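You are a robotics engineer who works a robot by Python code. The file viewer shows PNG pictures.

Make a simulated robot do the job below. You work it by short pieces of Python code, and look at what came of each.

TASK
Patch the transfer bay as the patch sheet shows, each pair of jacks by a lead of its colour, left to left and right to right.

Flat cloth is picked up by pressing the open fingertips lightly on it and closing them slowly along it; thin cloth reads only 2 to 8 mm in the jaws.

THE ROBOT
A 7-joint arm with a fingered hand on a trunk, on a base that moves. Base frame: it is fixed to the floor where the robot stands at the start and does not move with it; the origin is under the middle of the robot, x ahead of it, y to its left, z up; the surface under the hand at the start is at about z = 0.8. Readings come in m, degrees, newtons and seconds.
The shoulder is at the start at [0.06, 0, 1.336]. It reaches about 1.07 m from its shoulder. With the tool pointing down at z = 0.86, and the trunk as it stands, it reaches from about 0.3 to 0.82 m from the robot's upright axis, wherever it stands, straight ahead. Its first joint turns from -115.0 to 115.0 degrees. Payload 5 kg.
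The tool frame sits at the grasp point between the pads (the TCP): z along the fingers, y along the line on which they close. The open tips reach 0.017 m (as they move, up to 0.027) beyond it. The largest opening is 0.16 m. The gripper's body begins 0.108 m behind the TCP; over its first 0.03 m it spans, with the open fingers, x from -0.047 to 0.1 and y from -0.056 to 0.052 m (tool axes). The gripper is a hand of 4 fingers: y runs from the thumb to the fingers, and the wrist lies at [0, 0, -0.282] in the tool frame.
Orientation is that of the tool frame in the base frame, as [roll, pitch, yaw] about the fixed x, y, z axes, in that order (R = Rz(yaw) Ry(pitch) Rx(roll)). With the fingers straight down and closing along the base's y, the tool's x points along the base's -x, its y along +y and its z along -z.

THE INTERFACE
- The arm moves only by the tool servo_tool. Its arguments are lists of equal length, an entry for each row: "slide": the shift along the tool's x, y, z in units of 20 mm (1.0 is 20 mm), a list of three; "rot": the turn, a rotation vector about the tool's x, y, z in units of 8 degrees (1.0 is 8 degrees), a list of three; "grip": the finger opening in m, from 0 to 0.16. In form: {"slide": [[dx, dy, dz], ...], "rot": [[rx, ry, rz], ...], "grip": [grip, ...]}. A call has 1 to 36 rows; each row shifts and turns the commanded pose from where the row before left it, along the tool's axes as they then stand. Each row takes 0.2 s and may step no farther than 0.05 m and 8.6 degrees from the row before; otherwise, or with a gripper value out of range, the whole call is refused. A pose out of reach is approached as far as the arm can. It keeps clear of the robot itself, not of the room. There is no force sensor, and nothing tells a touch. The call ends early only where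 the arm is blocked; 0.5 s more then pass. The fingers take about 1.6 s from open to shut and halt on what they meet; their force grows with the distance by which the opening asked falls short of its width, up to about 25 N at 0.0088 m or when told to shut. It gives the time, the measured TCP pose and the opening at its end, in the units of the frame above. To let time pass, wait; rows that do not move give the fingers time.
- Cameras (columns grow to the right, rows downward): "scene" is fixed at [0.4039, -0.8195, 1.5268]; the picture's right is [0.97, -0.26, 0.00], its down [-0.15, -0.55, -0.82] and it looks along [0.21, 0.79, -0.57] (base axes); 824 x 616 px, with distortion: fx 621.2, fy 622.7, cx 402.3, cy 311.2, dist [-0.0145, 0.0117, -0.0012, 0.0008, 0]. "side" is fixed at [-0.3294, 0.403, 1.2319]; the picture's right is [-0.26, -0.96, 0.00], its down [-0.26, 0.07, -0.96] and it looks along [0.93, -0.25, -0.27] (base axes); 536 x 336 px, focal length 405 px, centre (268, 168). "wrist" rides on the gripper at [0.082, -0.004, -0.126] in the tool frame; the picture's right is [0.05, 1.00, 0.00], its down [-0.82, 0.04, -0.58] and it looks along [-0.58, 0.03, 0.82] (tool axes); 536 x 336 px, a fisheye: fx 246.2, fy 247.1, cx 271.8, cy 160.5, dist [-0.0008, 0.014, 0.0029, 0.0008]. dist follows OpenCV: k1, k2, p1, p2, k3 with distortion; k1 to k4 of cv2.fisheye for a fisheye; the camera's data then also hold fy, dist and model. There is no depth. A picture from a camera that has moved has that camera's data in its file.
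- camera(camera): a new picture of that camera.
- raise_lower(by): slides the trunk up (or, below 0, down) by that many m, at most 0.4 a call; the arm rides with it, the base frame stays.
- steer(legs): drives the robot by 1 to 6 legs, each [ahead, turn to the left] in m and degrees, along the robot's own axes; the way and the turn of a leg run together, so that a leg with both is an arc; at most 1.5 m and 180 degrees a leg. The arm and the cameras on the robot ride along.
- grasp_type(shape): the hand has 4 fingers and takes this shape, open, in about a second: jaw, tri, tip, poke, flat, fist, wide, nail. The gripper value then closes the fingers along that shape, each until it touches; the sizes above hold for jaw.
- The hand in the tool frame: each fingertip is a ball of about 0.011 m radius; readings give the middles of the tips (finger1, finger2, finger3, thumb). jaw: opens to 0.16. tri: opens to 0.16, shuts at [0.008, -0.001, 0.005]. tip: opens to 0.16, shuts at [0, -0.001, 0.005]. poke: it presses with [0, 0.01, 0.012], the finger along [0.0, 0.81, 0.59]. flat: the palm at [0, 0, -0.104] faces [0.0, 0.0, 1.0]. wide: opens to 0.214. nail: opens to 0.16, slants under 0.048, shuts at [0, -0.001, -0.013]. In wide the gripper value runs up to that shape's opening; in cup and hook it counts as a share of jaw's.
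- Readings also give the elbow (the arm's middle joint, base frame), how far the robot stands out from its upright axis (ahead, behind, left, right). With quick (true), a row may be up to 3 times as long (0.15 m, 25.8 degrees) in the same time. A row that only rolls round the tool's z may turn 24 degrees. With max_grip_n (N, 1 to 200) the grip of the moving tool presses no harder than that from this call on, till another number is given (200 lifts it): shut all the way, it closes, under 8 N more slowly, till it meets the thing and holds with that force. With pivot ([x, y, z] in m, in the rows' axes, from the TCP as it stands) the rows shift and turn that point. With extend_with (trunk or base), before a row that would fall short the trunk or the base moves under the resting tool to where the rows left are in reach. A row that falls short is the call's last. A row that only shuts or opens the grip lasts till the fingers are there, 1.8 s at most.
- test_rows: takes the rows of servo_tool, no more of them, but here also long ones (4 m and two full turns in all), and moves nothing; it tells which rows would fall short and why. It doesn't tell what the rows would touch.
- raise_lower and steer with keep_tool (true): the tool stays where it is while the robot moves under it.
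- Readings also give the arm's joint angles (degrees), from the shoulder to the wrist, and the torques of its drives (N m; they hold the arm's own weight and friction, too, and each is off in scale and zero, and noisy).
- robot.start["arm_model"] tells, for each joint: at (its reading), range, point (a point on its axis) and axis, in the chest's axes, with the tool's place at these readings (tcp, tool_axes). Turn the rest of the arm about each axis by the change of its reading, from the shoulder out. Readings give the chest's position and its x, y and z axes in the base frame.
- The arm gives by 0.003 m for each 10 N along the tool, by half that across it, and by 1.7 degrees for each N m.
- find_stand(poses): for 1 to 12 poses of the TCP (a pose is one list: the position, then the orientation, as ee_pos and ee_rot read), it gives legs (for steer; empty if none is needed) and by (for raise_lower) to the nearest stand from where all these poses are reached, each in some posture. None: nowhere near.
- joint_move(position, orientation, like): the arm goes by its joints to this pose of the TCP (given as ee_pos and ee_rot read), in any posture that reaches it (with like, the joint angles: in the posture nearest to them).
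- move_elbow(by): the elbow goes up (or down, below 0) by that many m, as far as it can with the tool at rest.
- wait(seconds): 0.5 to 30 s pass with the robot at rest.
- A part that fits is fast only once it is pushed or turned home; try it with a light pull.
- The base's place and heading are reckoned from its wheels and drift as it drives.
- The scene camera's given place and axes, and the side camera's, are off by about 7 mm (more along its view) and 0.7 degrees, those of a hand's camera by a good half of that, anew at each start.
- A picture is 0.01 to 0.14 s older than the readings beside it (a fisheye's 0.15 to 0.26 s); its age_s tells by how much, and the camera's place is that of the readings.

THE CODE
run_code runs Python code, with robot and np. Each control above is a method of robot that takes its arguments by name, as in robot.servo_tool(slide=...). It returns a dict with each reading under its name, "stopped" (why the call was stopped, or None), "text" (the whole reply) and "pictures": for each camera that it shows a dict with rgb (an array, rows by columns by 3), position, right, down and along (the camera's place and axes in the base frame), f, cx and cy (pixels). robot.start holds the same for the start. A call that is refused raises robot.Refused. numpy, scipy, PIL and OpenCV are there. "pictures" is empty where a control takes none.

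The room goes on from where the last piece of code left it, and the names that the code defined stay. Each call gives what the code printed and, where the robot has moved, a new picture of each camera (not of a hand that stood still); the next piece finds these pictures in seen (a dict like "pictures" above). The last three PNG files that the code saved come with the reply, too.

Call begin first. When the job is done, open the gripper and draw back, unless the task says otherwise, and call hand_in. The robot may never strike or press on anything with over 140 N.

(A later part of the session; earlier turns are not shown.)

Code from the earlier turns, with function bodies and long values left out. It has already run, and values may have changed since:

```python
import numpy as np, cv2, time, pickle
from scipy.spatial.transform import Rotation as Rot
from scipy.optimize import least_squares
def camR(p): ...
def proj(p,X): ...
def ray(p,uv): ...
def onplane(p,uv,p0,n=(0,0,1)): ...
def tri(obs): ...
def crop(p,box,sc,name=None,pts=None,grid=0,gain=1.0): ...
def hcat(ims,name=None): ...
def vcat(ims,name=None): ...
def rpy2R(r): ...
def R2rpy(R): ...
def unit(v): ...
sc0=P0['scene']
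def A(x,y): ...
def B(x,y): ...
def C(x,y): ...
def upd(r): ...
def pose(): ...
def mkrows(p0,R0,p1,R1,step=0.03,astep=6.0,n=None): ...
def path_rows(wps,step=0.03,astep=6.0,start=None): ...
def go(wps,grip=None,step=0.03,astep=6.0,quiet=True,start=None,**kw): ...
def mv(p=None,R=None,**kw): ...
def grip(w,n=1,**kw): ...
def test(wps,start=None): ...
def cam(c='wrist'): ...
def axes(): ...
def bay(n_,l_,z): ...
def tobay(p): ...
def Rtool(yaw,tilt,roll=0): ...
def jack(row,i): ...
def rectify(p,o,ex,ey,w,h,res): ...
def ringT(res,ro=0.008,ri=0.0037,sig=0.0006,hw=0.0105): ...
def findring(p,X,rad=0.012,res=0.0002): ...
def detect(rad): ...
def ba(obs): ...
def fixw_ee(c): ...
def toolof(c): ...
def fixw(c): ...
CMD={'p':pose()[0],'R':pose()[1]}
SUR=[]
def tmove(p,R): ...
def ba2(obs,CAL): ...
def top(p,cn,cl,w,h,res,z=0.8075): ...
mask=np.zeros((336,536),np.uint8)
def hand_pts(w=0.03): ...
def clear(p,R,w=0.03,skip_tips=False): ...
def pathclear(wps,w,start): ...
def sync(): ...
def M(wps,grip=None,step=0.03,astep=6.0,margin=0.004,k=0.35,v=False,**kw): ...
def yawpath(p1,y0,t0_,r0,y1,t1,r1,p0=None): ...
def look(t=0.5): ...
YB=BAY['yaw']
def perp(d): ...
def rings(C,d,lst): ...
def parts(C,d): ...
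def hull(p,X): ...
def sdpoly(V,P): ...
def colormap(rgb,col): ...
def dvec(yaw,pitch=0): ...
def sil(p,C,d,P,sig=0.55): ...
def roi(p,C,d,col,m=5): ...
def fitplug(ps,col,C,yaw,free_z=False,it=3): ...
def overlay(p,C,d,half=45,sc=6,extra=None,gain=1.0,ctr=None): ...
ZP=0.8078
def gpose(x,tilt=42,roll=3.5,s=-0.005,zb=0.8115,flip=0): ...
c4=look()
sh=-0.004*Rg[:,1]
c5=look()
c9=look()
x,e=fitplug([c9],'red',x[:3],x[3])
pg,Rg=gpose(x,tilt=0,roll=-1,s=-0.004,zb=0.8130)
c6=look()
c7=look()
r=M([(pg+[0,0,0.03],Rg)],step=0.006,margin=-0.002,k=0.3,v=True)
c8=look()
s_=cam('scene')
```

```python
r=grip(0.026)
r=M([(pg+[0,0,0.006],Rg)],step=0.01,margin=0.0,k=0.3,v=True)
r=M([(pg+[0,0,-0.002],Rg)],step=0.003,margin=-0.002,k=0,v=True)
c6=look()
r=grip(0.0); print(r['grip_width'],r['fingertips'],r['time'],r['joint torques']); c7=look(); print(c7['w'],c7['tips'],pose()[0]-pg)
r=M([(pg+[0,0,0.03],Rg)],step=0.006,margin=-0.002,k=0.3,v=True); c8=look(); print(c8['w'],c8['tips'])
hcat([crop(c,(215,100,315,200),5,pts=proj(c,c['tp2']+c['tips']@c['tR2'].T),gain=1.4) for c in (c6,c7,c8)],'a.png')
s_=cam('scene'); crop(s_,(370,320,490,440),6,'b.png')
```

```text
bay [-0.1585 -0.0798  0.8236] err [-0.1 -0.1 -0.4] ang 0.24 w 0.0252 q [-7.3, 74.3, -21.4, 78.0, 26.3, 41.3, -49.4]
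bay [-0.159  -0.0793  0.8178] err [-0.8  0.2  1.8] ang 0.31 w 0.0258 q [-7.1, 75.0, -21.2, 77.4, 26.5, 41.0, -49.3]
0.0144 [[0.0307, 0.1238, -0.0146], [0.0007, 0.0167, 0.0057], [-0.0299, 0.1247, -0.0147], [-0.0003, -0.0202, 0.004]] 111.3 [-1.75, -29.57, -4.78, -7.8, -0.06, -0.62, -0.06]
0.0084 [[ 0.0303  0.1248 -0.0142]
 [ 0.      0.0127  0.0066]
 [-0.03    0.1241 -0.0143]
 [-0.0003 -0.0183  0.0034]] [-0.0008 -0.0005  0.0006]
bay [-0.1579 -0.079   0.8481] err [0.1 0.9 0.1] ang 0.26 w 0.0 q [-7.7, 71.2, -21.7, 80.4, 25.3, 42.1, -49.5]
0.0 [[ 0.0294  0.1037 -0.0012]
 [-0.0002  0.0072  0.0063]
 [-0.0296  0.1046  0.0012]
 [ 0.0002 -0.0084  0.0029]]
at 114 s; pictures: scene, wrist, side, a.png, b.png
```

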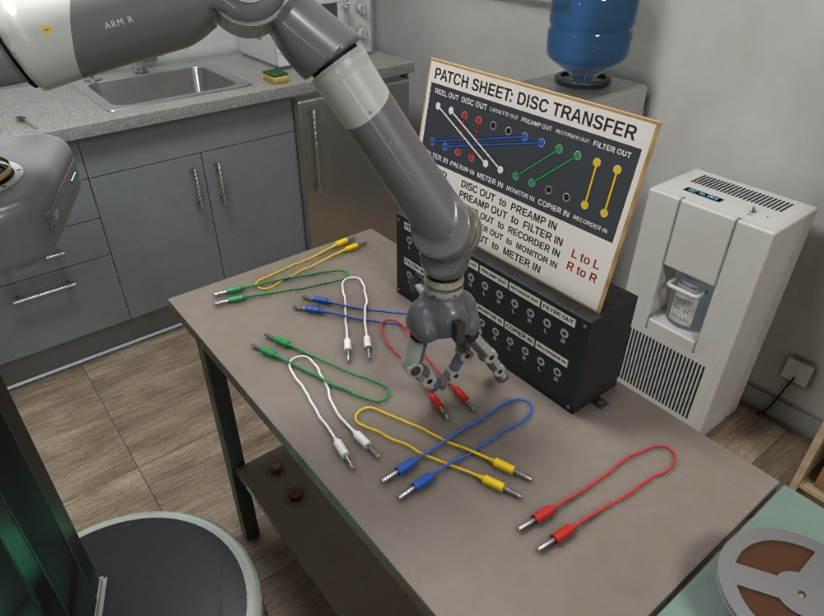

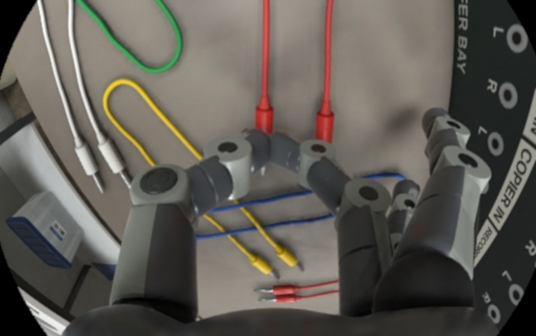

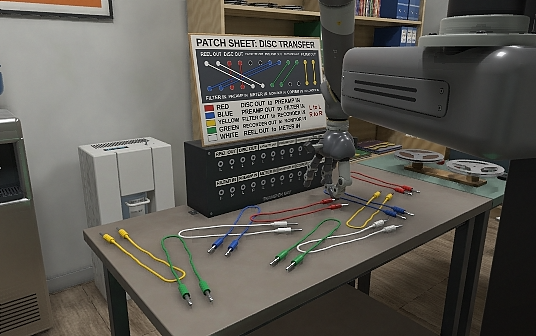

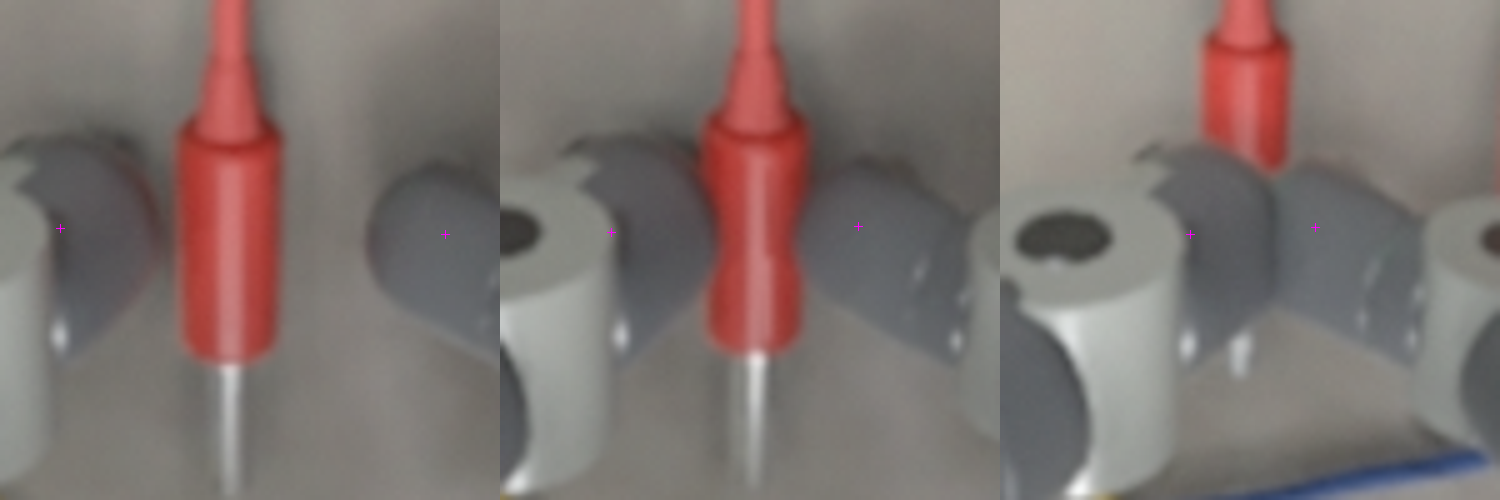

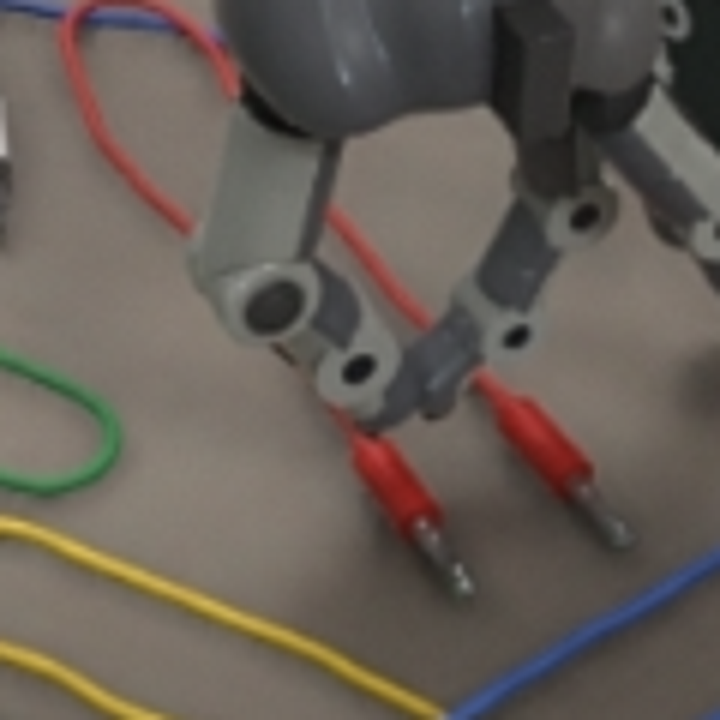

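```python
r=M([(CMD['p']+[0,0,0.03],None)]); 
r=upd(robot.grasp_type(shape='nail')); r=grip(0.024); r=grip(0.024,3); print(r['fingertips'],r['grip_width'])
c9=look(); x,e=fitplug([c9],'red',x[:3],x[3]); print(x,e)
Rg=Rtool(x[3],0,0); pg=x[:3]+dvec(x[3])*(-0.004)+0.002*Rg[:,1]; pg[2]=0.80
r=M([(pg+[0,0,0.014],Rg)],step=0.01,margin=None,k=0.3,v=True)
for dz in [0.008,0.006,0.004,0.002,0.0,-0.002]:
    r=M([(pg+[0,0,dz],Rg)],step=0.006,margin=None,k=0)
    print(dz,np.round((pose()[0]-CMD['p'])*1000,1),np.round(np.degrees(Rot.from_matrix(Rg.T@pose()[1]).as_rotvec()),2),r['joint torques'],r['fingertips'][1],r['fingertips'][3])
c6=look()
crop(c6,(165,80,385,220),5,'a.png',pts=proj(c6,c6['tp2']+c6['tips']@c6['tR2'].T),gain=1.4)
s_=cam('scene'); crop(s_,(370,320,510,440),6,'b.png')
```

```text
[[0.03, 0.1222, -0.0122], [-0.001, 0.022, -0.0122], [-0.03, 0.1254, -0.0145], [0.0003, -0.0252, -0.0136]] 0.0237
[  0.6618  -0.0793   0.8078 -80.9764   0.0005] 0.1404819234192514
bay [-0.159  -0.079   0.8138] err [-0.8  0.5 -0.2] ang 0.35 w 0.0237 q [-7.1, 74.9, -20.8, 78.3, 27.4, 39.1, -50.3]
0.008 [-0.7  0.7  0. ] [-0.   -0.3  -0.18] [-1.6, -31.79, -5.53, -7.22, -0.18, -0.26, -0.08] [-0.001, 0.022, -0.0122] [0.0003, -0.0252, -0.0136]
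0.006 [ 0.1 -1.1  1. ] [-0.   -0.3  -0.18] [-0.83, -31.76, -4.91, -6.14, -0.12, -0.33, -0.14] [-0.001, 0.022, -0.0122] [0.0003, -0.0252, -0.0136]
0.004 [-0.1 -2.3  2.2] [-0.1  -0.4  -0.18] [-0.63, -30.23, -4.64, -6.42, -0.2, -0.28, -0.14] [-0.0002, 0.0206, -0.0111] [0.0003, -0.0252, -0.0136]
0.002 [-0.2 -2.4  3.9] [-0.4   0.   -0.18] [-0.7, -28.47, -4.48, -5.27, -0.19, -0.58, -0.03] [-0.0002, 0.0206, -0.0111] [0.0003, -0.0252, -0.0136]
0.0 [ 0.7 -0.3  5.7] [-0.6  -0.2  -0.38] [-0.85, -26.47, -3.18, -5.42, -0.08, -0.28, -0.15] [-0.0002, 0.0206, -0.0111] [0.0003, -0.0252, -0.0136]
-0.002 [ 0.9 -0.2  7.4] [-1.   -0.3  -0.28] [-3.1, -23.71, -1.97, -5.45, -0.02, -0.15, -0.12] [-0.0002, 0.0206, -0.0111] [0.0003, -0.0252, -0.0136]
at 126 s; pictures: scene, wrist, side, a.png, b.png
```

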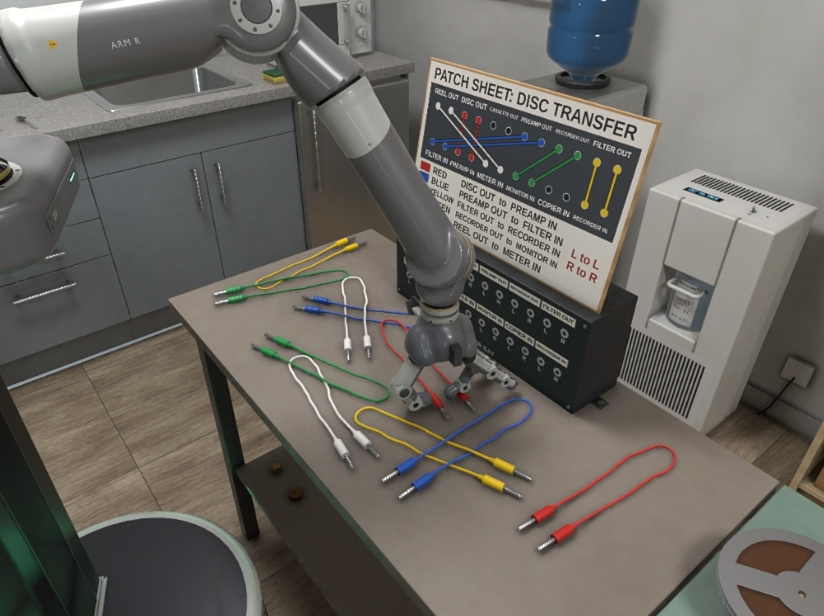

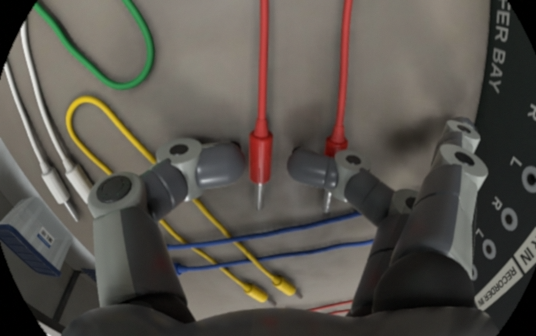

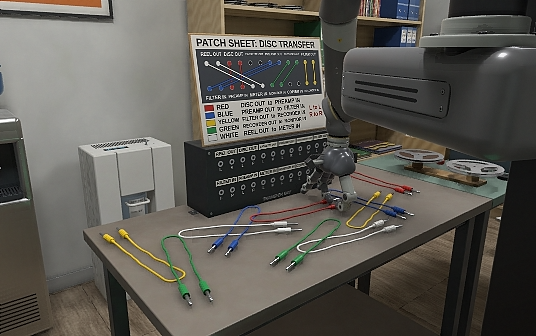

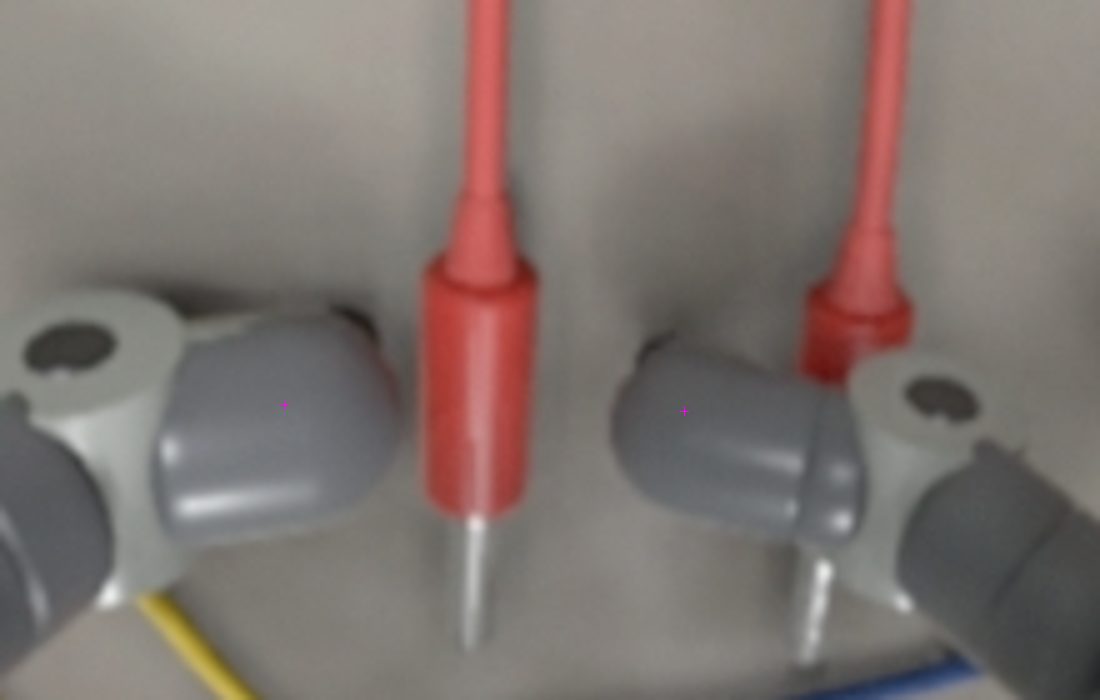

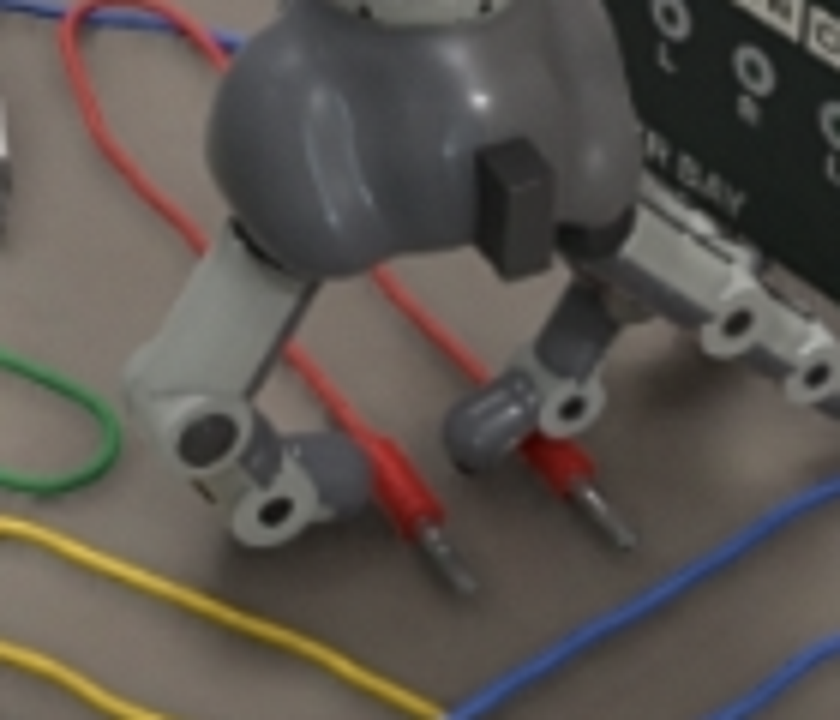

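```python
r=M([(pg+[0,0,0.002],Rg)],step=0.006,margin=None,k=0)
r=grip(0.0,max_grip_n=5); print(r['grip_width'],r['fingertips'],r['time'],r['joint torques']); c7=look(); print(c7['w'],c7['tips'],pose()[0]-pg)
r=M([(pg+[0,0,0.035],Rg)],step=0.008,margin=None,k=0.3,v=True); c8=look(); print(c8['w'],c8['tips'])
hcat([crop(c,(195,95,335,225),5,pts=proj(c,c['tp2']+c['tips']@c['tR2'].T),gain=1.4) for c in (c7,c8)],'a.png')
s_=cam('scene'); crop(s_,(370,310,510,440),6,'b.png')
```

```text
0.0054 [[0.0297, 0.1117, -0.005], [-0.0006, 0.0129, -0.0114], [-0.0304, 0.109, -0.0029], [-0.0007, -0.0162, -0.0127]] 128.7 [-1.29, -27.74, -3.49, -5.23, -0.27, 0.07, -0.13]
0.0049 [[ 0.0302  0.1057 -0.0013]
 [-0.0006  0.0129 -0.0114]
 [-0.0301  0.1103 -0.0039]
 [-0.0007 -0.0162 -0.0127]] [ 0.003  -0.0001  0.0046]
bay [-0.1585 -0.0801  0.8353] err [ 0.1 -0.3  0.3] ang 0.29 w 0.0044 q [-7.2, 72.1, -20.8, 80.3, 26.1, 40.0, -50.4]
0.0045 [[ 0.0304  0.1006  0.0008]
 [-0.0006  0.0129 -0.0114]
 [-0.0301  0.1103 -0.0039]
 [-0.0007 -0.0162 -0.0127]]
at 131 s; pictures: scene, wrist, side, a.png, b.png
```

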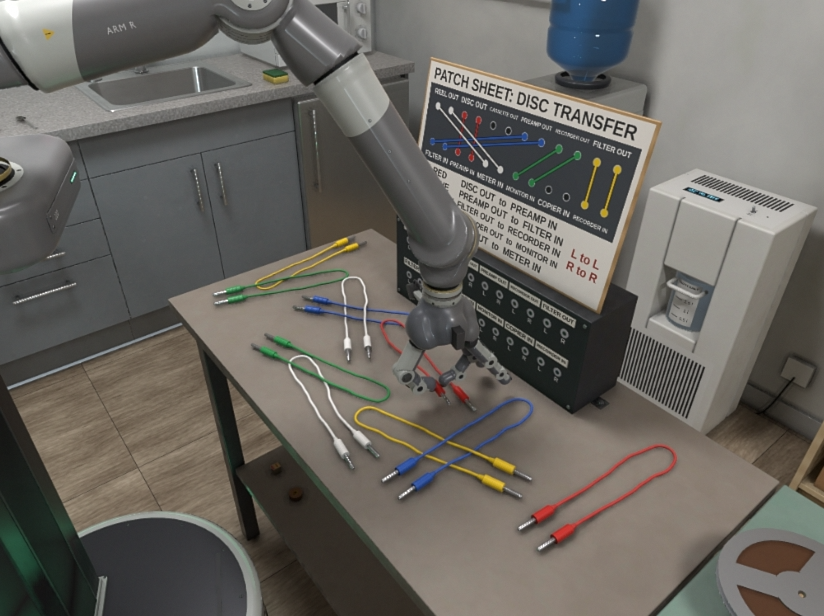

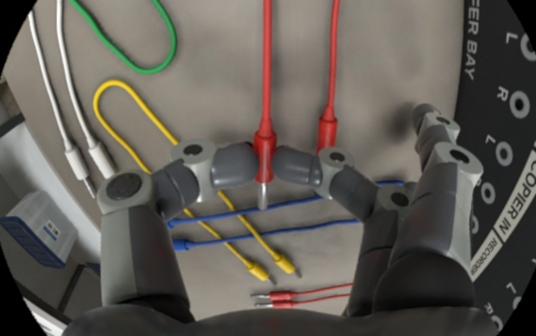

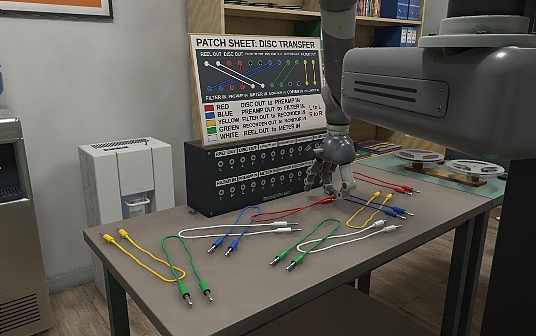

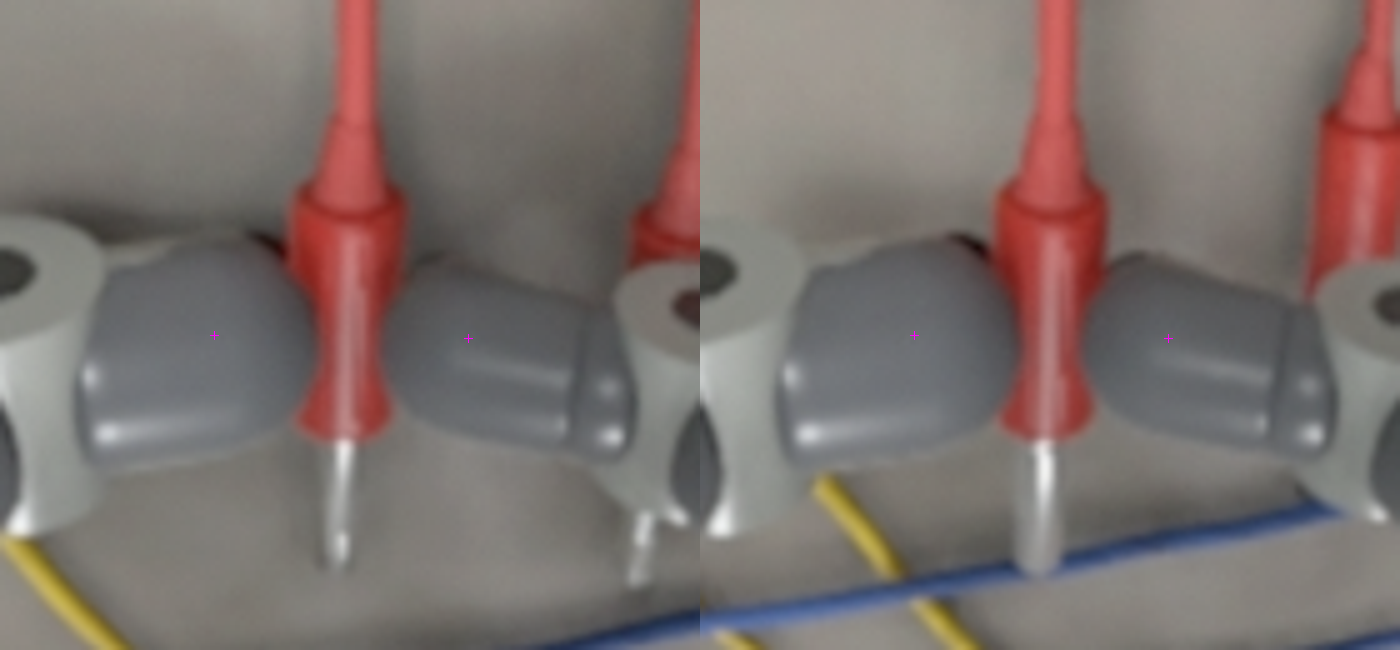

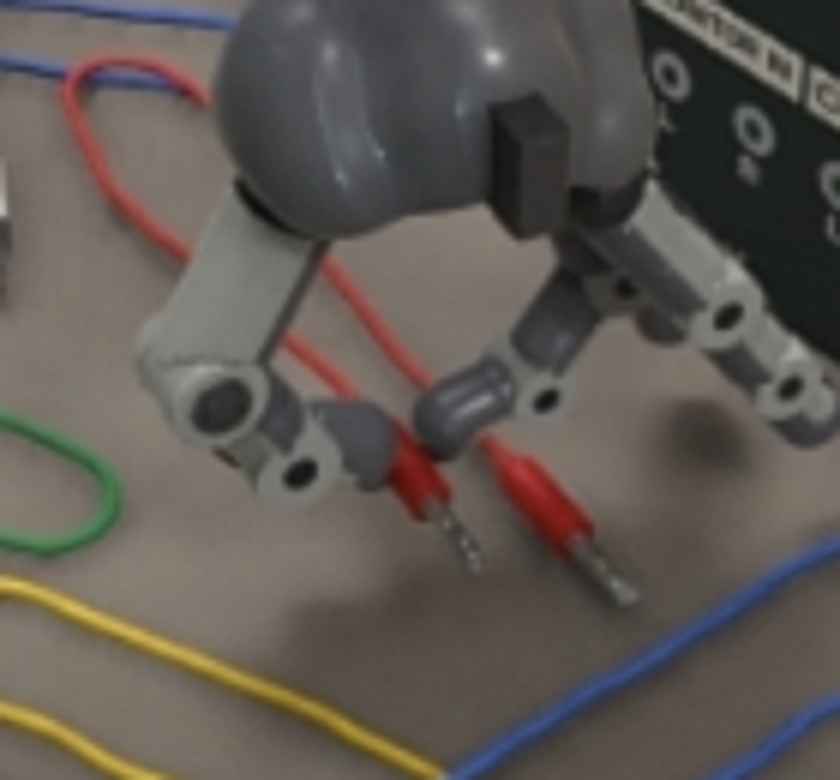

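```python
SC={'t':np.zeros(3),'r':np.zeros(3)}
def fixs(c,S=None):
    S=SC if S is None else S; q=dict(c); q['position']=np.array(c['position'])+S['t']; Mx=Rot.from_rotvec(S['r']).as_matrix()@Rot.from_matrix(camR(c).T).as_matrix(); q['right'],q['down'],q['along']=Mx.T; return q
def mp(px,py): return bay(-0.13+(450-py)*0.0008,(780-px)*0.0008,ZP)
plugs0=[('blue',984,650,-90),('blue',1032,650,-90),('red',1216,528,-92),('red',1265,528,-92),('yellow',1097,502,15),('yellow',1113,547,15),('white',874,677,0),('white',869,723,-10),('green',494,647,198),('green',512,692,198),('green',206,640,260),('green',250,657,260),('white',624,487,-32),('white',603,527,-32),('blue',400,474,213),('blue',421,517,213)]
PW=[]
for col,px,py,a in plugs0:
    C0=mp(px,py); cs=[fixw(c) for c in SUR]; ok=[]
    for c in cs:
        u=proj(c,C0)[0]
        if 20<u[0]<516 and 20<u[1]<300 and mask[int(u[1])-12:int(u[1])+12,int(u[0])-12:int(u[0])+12].max()==0: ok.append((np.linalg.norm(c['position']-C0),c))
    ok=[c for d_,c in sorted(ok,key=lambda t:t[0])[:2]]
    y,e=fitplug(ok,col,C0,YB-90+a); PW.append((col,y)); print(col,tobay(y[:3]),round(y[3],1),round(e,2),len(ok))
# initial by jacks
def scfit(O):
    def res(v):
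        q=fixs(sc0,{'t':v[:3],'r':v[3:]}); return np.concatenate([(proj(q,np.array([o[0] for o in O]))-np.array([o[1] for o in O])).ravel()/0.3,v[:3]/0.01,v[3:]/0.015])
    s=least_squares(res,np.r_[SC['t'],SC['r']],loss='soft_l1'); SC['t'],SC['r']=s.x[:3],s.x[3:]; print(s.x,np.sqrt(np.mean(s.fun[:-6]**2))*0.3)
scfit([(jack('T',1),A(94,641)),(jack('T',12),A(589,939)),(jack('B',1),A(93,751)),(jack('B',12),A(567,1063))])
for it in range(2):
    q=fixs(sc0); O=[]
    for row in 'TB':
        for i in range(1,13):
            u,s_=findring(q,jack(row,i),0.005)
            if s_>0.6: O.append((jack(row,i),u))
    for col,y in PW:
        y2,e=fitplug([q],col,y[:3],y[3]); O.append((y[:3],proj(q,y2[:3])[0]))
    print(len(O)); scfit(O)
q=fixs(sc0); print(np.round(proj(q,np.array([o[0] for o in O]))-np.array([o[1] for o in O]),1).T)
```

```text
blue [-0.2899 -0.1625  0.8078] -155.5 0.12 2
blue [-0.2892 -0.2008  0.8078] -154.8 0.12 2
red [-0.1918 -0.3487  0.8078] -161.5 0.18 2
red [-0.1945 -0.3864  0.8078] -161.6 0.18 2
yellow [-0.173  -0.2535  0.8078] -48.5 0.09 2
yellow [-0.2084 -0.2665  0.8078] -47.7 0.09 2
white [-0.3117 -0.0762  0.8078] -66.9 0.15 2
white [-0.3483 -0.0719  0.8078] -77.2 0.15 2
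green [-0.287   0.2268  0.8078] 132.5 0.11 2
green [-0.3232  0.2136  0.8078] 131.4 0.11 2
green [-0.2804  0.4575  0.8078] 190.2 0.1 2
green [-0.293   0.4216  0.8078] 188.4 0.1 2
white [-0.1588  0.1233  0.8078] -97.5 0.19 2
white [-0.1939  0.1401  0.8078] -98.1 0.16 2
blue [-0.1518  0.3044  0.8078] 143.9 0.12 2
blue [-0.1837  0.284   0.8078] 148.3 0.12 2
[ 0.0006 -0.0026  0.0061  0.0044  0.0001 -0.0012] 0.06576280215819116
40
[-0.0021 -0.0042  0.001   0.0077 -0.0049 -0.0008] 0.8532343938785374
40
[-0.0021 -0.0042  0.0011  0.0077 -0.0049 -0.0008] 0.85592019627015
[[ 0.2  0.1  0.1  0.1  0.1  0.1  0.1 -0.   0.   0.   0.   0.   0.  -0.  -0.1 -0.  -0.  -0.1 -0.1 -0.1 -0.1 -0.1 -0.1 -0.1 -0.8 -0.9 -0.8 -0.6  0.9  0.9  1.6
   1.3 -0.1 -0.1 -0.9 -0.8  1.   0.6  0.2  0.1]
 [-0.1 -0.  -0.1 -0.1 -0.1 -0.1 -0.1 -0.2 -0.2 -0.2 -0.2 -0.2  0.1  0.1  0.1  0.1  0.1  0.   0.   0.   0.   0.   0.   0.1 -0.   0.2 -0.  -0.1 -0.  -0.3  2.5
   3.1 -0.4 -0.4 -0.3 -0.1  3.7  4.   0.2  0.2]]
at 131 s; pictures: none, as the robot has not moved
```

```python
O2=O[:24]+[o for o,(col,y) in zip(O[24:],PW) if col in('red','blue','green')]; scfit(O2)
cs=[c8]
for f in (10,18):
    r=grip(0.0,2,max_grip_n=f); c=look(1.0); cs.append(c); print(f,c['w'],c['tips'].tolist())
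r=M([(bay(-0.16,-0.08,0.88),None)]+yawpath(bay(-0.15,-0.02,0.90),x[3],0,0,YB,0,0,p0=bay(-0.16,-0.08,0.88)),margin=None,v=True)
c=look(); cs.append(c); print(c['w'],c['tips'].tolist())
hcat([crop(c,(225,105,305,225),4.5,gain=1.2) for c in cs],'a.png')
s_=fixs(cam('scene')); u=proj(s_,pose()[0])[0]; crop(s_,(u[0]-70,u[1]-70,u[0]+70,u[1]+50),6,'b.png')
```

```text
[-0.0042 -0.0024  0.0055  0.0044 -0.0033 -0.0036] 0.18623259854882165
10 0.0041 [[0.0294, 0.0935, 0.0041], [0.0, 0.0108, -0.0121], [-0.0305, 0.095, 0.0057], [-0.0007, -0.0162, -0.0127]]
18 0.003 [[0.0301, 0.0947, 0.0034], [0.0, 0.0108, -0.0121], [-0.0298, 0.0957, 0.0038], [-0.0003, -0.0166, -0.0118]]
bay [-0.1493 -0.0211  0.9001] err [ 1.1 -0.7  0.1] ang 0.33 w 0.0029 q [2.2, 59.9, 0.6, 89.4, -9.7, 35.7, -123.7]
0.0029 [[0.0304, 0.0951, 0.0051], [0.0, 0.0108, -0.0121], [-0.0302, 0.0945, 0.0053], [-0.0003, -0.0166, -0.0118]]
at 140 s; pictures: scene, wrist, side, a.png, b.png
```

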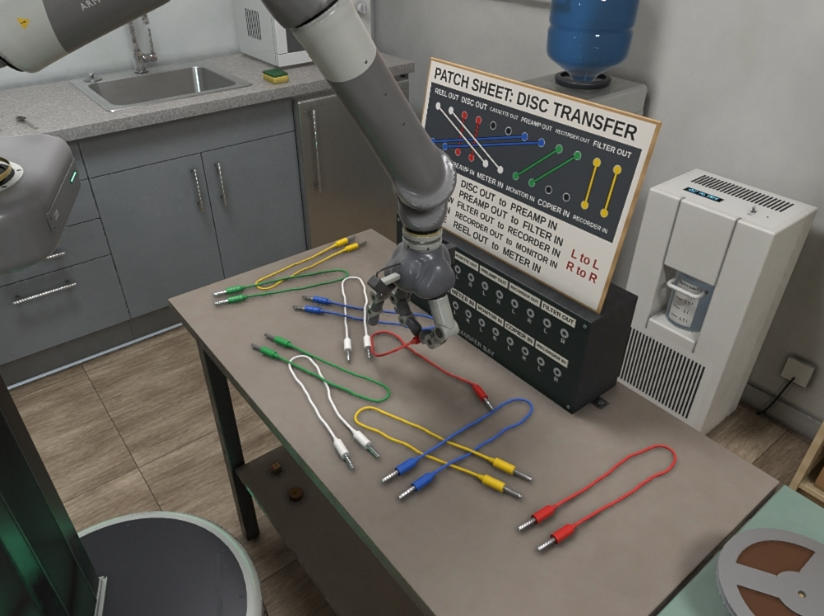

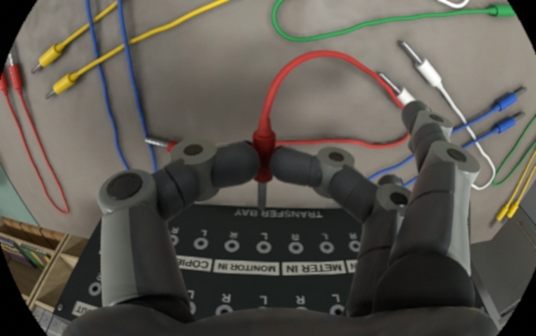

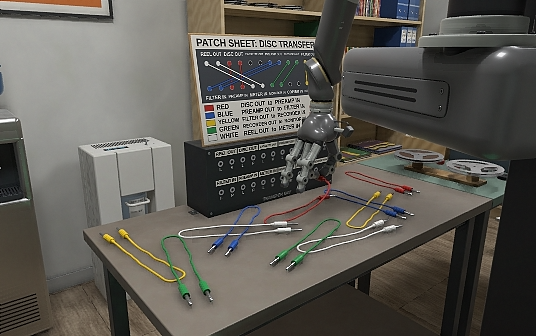

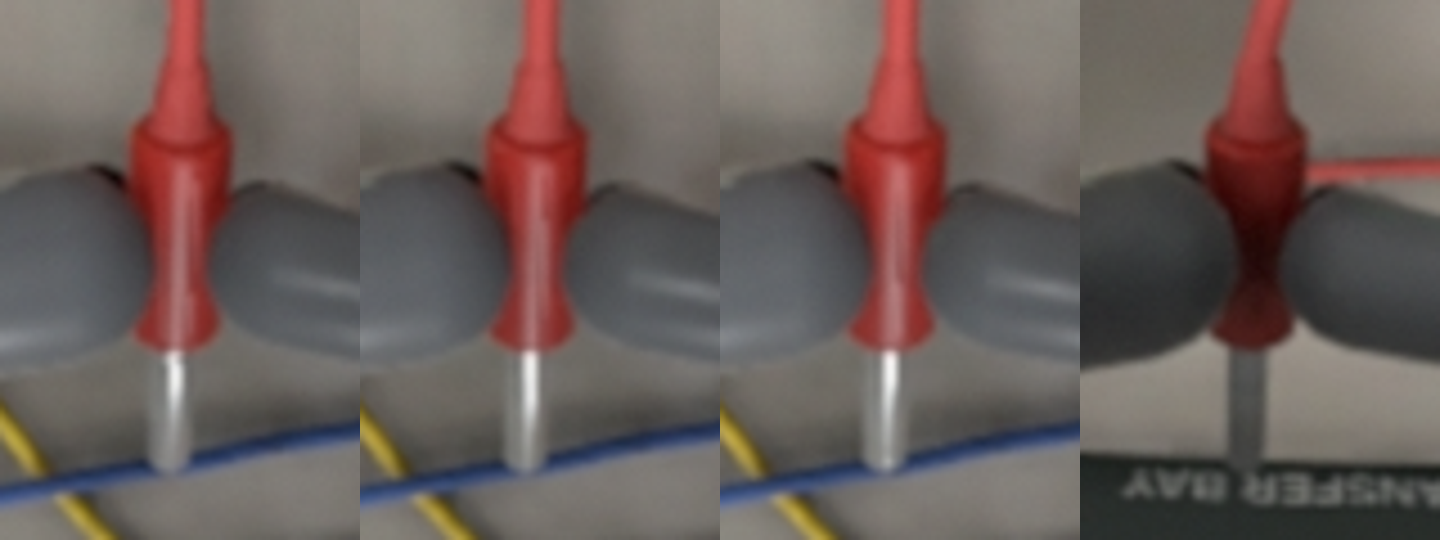

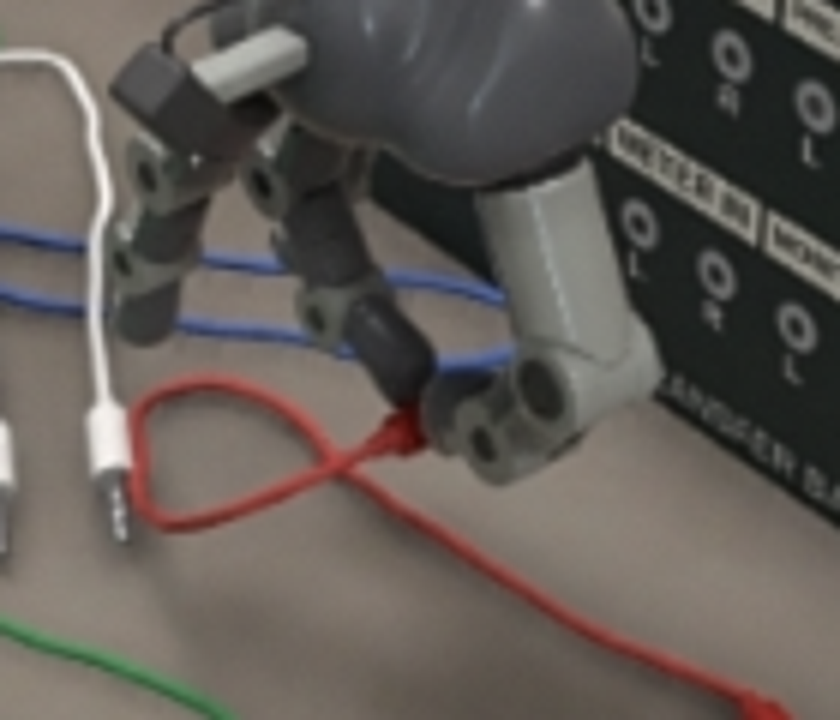

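```python
r=M(yawpath(bay(-0.20,-0.10,0.92),YB,0,0,-25,0,0),margin=None,v=True)
cA=look(); sA=fixs(cam('scene'))
def inhand(c,v):
    C=c['tp2']+c['tR2']@np.array(v[:3]); a,b=np.radians(v[3:5]); d=c['tR2']@np.array([-np.cos(a)*np.cos(b),np.sin(a)*np.cos(b),-np.sin(b)]); return C,d
def fmask(c,P):
    # pixels hidden by the two pinching fingers
    h=np.zeros(len(P),bool)
    for k,(rad,off) in {1:(0.0118,np.array([0,0.02,-0.008])),3:(0.0148,np.array([0,-0.02,0]))}.items():
        for t in (0,0.5,1):
            X=c['tp2']+c['tR2']@(c['tips'][k]+off*t); u=proj(c,X)[0]; h|=np.linalg.norm(P-u,axis=1)<rad/np.linalg.norm(X-c['position'])*c['f']
    return h
def fithand(c,col,v0=(-0.004,-0.002,-0.004,0,0),sz=0.0003,sp=0.5):
    v=np.array(v0,float)
    for j in range(3):
        C,d=inhand(c,v); P,a=roi(c,C,d,col,[8,5,4][j]); k=~fmask(c,P); P,a=P[k],a[k]
        def res(y): return np.r_[sil(c,*inhand(c,y),P,[1.4,0.8,0.55][j])-a,(y[2]-v0[2])/sz,(y[4]-v0[4])/sp]
        s=least_squares(res,v,x_scale=[.001,.001,.001,2,2],loss='soft_l1',f_scale=0.3,max_nfev=25); v=s.x
    return v,float(np.sqrt(np.mean(s.fun**2)))
v,e=fithand(cA,'red'); print(v*[1000,1000,1000,1,1],e)
C,d=inhand(cA,v)
hcat([overlay(cA,C,d,half=55,sc=6),overlay(sA,C,d,half=30,sc=11)],'a.png')
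```

```text
bay [-0.1999 -0.0984  0.9212] err [-0.5  1.5  1.2] ang 0.22 w 0.0025 q [3.5, 57.2, -9.7, 92.3, 6.1, 36.9, -96.7]
[-1.2219 -1.3054 -3.985  -0.2236 -0.0658] 0.1168788249880688
at 143 s; pictures: scene, wrist, side, a.png
```

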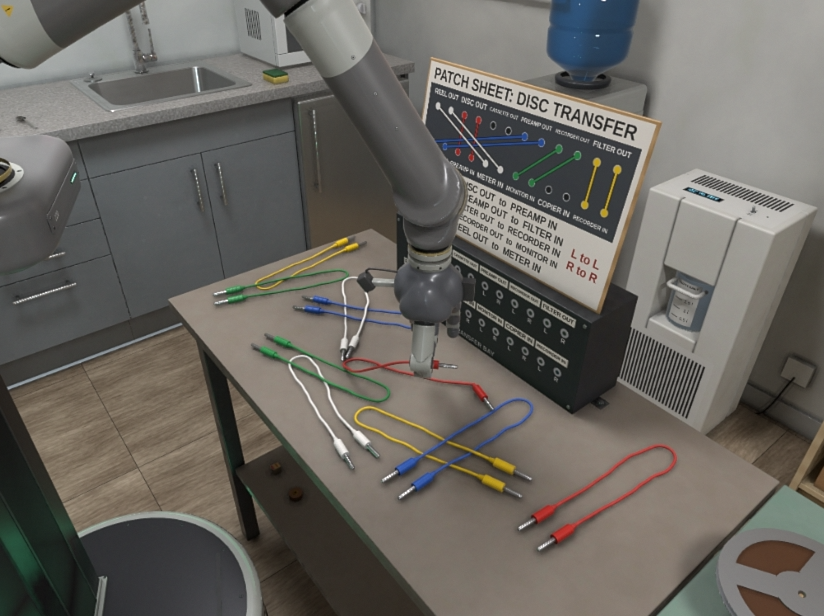

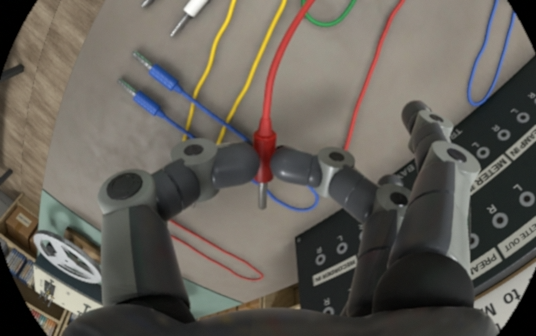

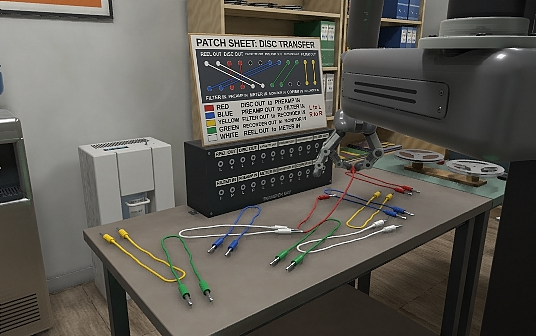

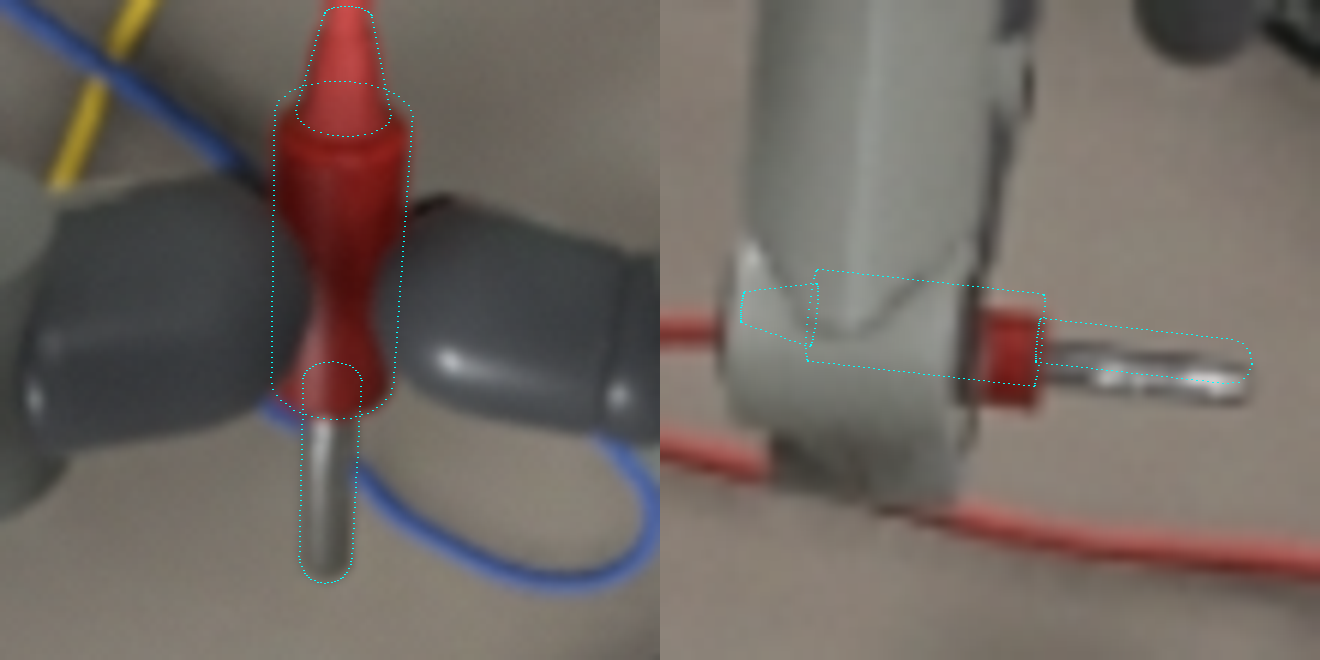

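```python
print('c7 tcp',c7['tp2'],c7['tp'])
for z in (-0.004,-0.003,-0.002,-0.001,0.0):
    v,e=fithand(cA,'red',(-0.002,-0.001,z,0,0)); C,d=inhand(cA,v); print(z,np.round(v*[1000,1000,1000,1,1],2),round(e,3),proj(sA,[C+d*0.016,C+d*0.046]).ravel())
print('obs', np.array([1040-660,358])/11-0.5+np.array(proj(sA,inhand(cA,fithand(cA,'red')[0])[0]+0.01*d)[0]).astype(int)-30)
def locate(c,rad=0.004,minscore=0.8,skip=()):
    """refine the tool pose of a wrist picture on the jack rings"""
    O=[]
    for row in 'TB':
        for i in range(1,13):
            if (row,i) in skip: continue
            X=jack(row,i); uv=proj(c,X)[0]
            if not(25<uv[0]<510 and 12<uv[1]<315): continue
            dd=X-c['position']
            if unit(dd)@axes()[0]<0.3: continue
            u,s=findring(c,X,rad)
            if s>minscore: O.append((X,u))
    if len(O)<2: c['nring']=len(O); return c
    X=np.array([o[0] for o in O]); U=np.array([o[1] for o in O]); p0,R0_=c['tp2'].copy(),c['tR2'].copy()
    def mk(x):
        q=dict(c); q['tp2']=p0+x[:3]; q['tR2']=R0_@Rot.from_rotvec(x[3:]).as_matrix(); return fixw(q)
    s=least_squares(lambda x:np.r_[(proj(mk(x),X)-U).ravel()/0.2,x[:3]/0.0007,x[3:]/0.0015],np.zeros(6),loss='soft_l1',x_scale=0.001)
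    q=mk(s.x); q['nring']=len(O); q['dloc']=s.x; q['rms']=np.sqrt(np.mean((proj(q,X)-U)**2)); return q
ims=[]
for col,y in [PW[4],PW[12],PW[0],PW[8]]: ims.append(overlay(fixs(sc0),y[:3],dvec(y[3]),half=25,sc=7))
hcat(ims,'a.png')
```

```text
c7 tcp [ 0.667  -0.0749  0.8057] [ 0.6661 -0.0752  0.8046]
-0.004 [-1.22 -1.31 -3.99 -0.23 -0.06] 0.117 [437.8813 362.435  457.2765 364.5983]
-0.003 [-2.01 -1.28 -3.   -0.18 -0.05] 0.113 [438.3711 362.9704 457.7606 365.1203]
-0.002 [-2.71 -1.26 -2.03 -0.11 -0.  ] 0.115 [438.8018 363.4822 458.1865 365.6058]
-0.001 [-3.41 -1.24 -1.07 -0.02  0.04] 0.12 [439.2373 363.9934 458.6178 366.0883]
0.0 [-4.14 -1.23 -0.12 -0.04  0.07] 0.127 [439.6865 364.515  459.0599 366.6076]
obs [438.0455 363.0455]
at 143 s; pictures: a.png
```

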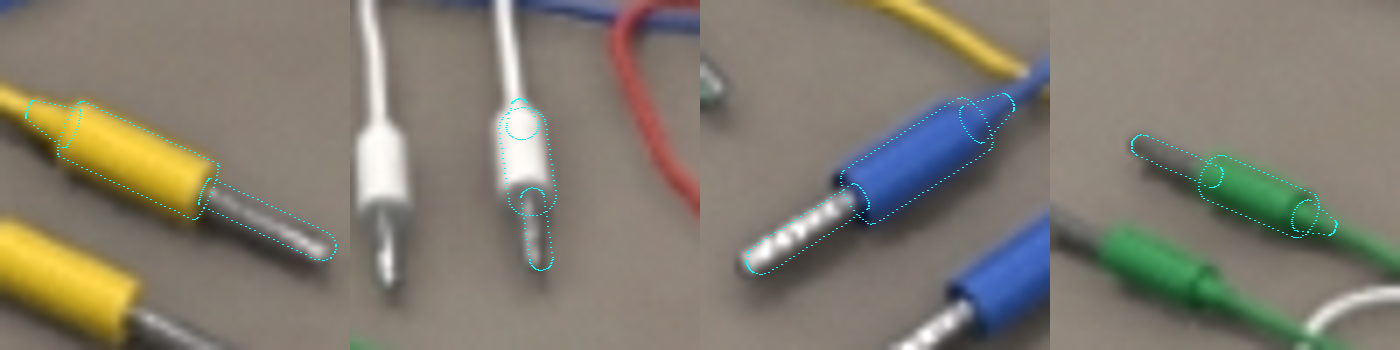

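```python
SHAPE={'s':'nail'}
def hand_pts(w=0.03):
    h=max(w,0.008)/2
    if SHAPE['s']=='nail':
        P=[(0,-h-0.013,-0.013,0.013),(0,-h-0.036,-0.014,0.014),(0,-max(0.07,h+0.05),-0.04,0.018),(0,-0.055,-0.08,0.018),(0,-0.04,-0.11,0.02),
           (0,h+0.008,-0.012,0.011),(0,h+0.032,-0.024,0.011),(0,h+0.055,-0.05,0.013)]
    else:
        P=[(0,-h-0.013,0.004,0.013),(0,-h-0.03,-0.015,0.014),(0,-max(0.066,h+0.03),-0.045,0.018),(0,-0.05,-0.08,0.018),(0,-0.04,-0.11,0.02),
           (0,h+0.010,0.006,0.011),(0,h+0.025,-0.014,0.012),(0,h+0.04,-0.05,0.013)]
    for x in (0.03,-0.03):
        P+=[(x,0.124,-0.014,0.011),(x,0.105,-0.028,0.011),(x,0.08,-0.055,0.012),(x,0.04,-0.10,0.014)]
        if w<0.012: P+=[(x,0.095,0.005,0.011),(x,0.082,-0.015,0.011),(x,0.066,-0.045,0.012)]
    P+=[(0,0.012,-0.145,0.045),(0,-0.012,-0.145,0.045),(-0.040,0,-0.112,0.007),(-0.040,0,-0.14,0.007),(0,0,-0.21,0.042),(0,0,-0.282,0.058),(0.09,0,-0.135,0.026)]
    return np.array(P)
def ypr():
    R=CMD['R']; y=R[:,1]; return np.degrees(np.arctan2(-y[0],y[1]))
r=M(yawpath(bay(-0.172,-0.075,0.85),-25,0,0,-65,0,0),margin=-0.02,v=True)
r=M([(bay(-0.172,-0.075,0.8062),None)],step=0.008,margin=-0.02,v=True,k=0)
r=grip(0.024,max_grip_n=200); c=look(); print(c['w'])
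r=M([(bay(-0.172,-0.075,0.88),None)],step=0.015,margin=-0.02,v=True)
c=look(); y,e=fitplug([c],'red',bay(-0.172,-0.078,ZP),-65); print(tobay(y[:3]),y[3],e)
```

```text
bay [-0.1707 -0.0775  0.8499] err [ 2.2 -1.8 -0.1] ang 0.22 w 0.0025 q [-5.2, 68.7, -17.7, 84.3, 22.3, 37.1, -63.6]
bay [-0.1716 -0.0739  0.8102] err [-0.1  1.1  4. ] ang 1.41 w 0.0026 q [-3.1, 72.8, -14.8, 82.5, 24.4, 32.2, -63.8]
0.0236
bay [-0.1714 -0.075   0.8786] err [ 0.5  0.2 -1.4] ang 0.13 w 0.0236 q [-6.0, 65.0, -18.4, 87.0, 21.5, 38.5, -64.0]
[-0.1634 -0.0877  0.8078] -63.09373260461081 0.4945501232700141
at 151 s; pictures: scene, wrist, side
```

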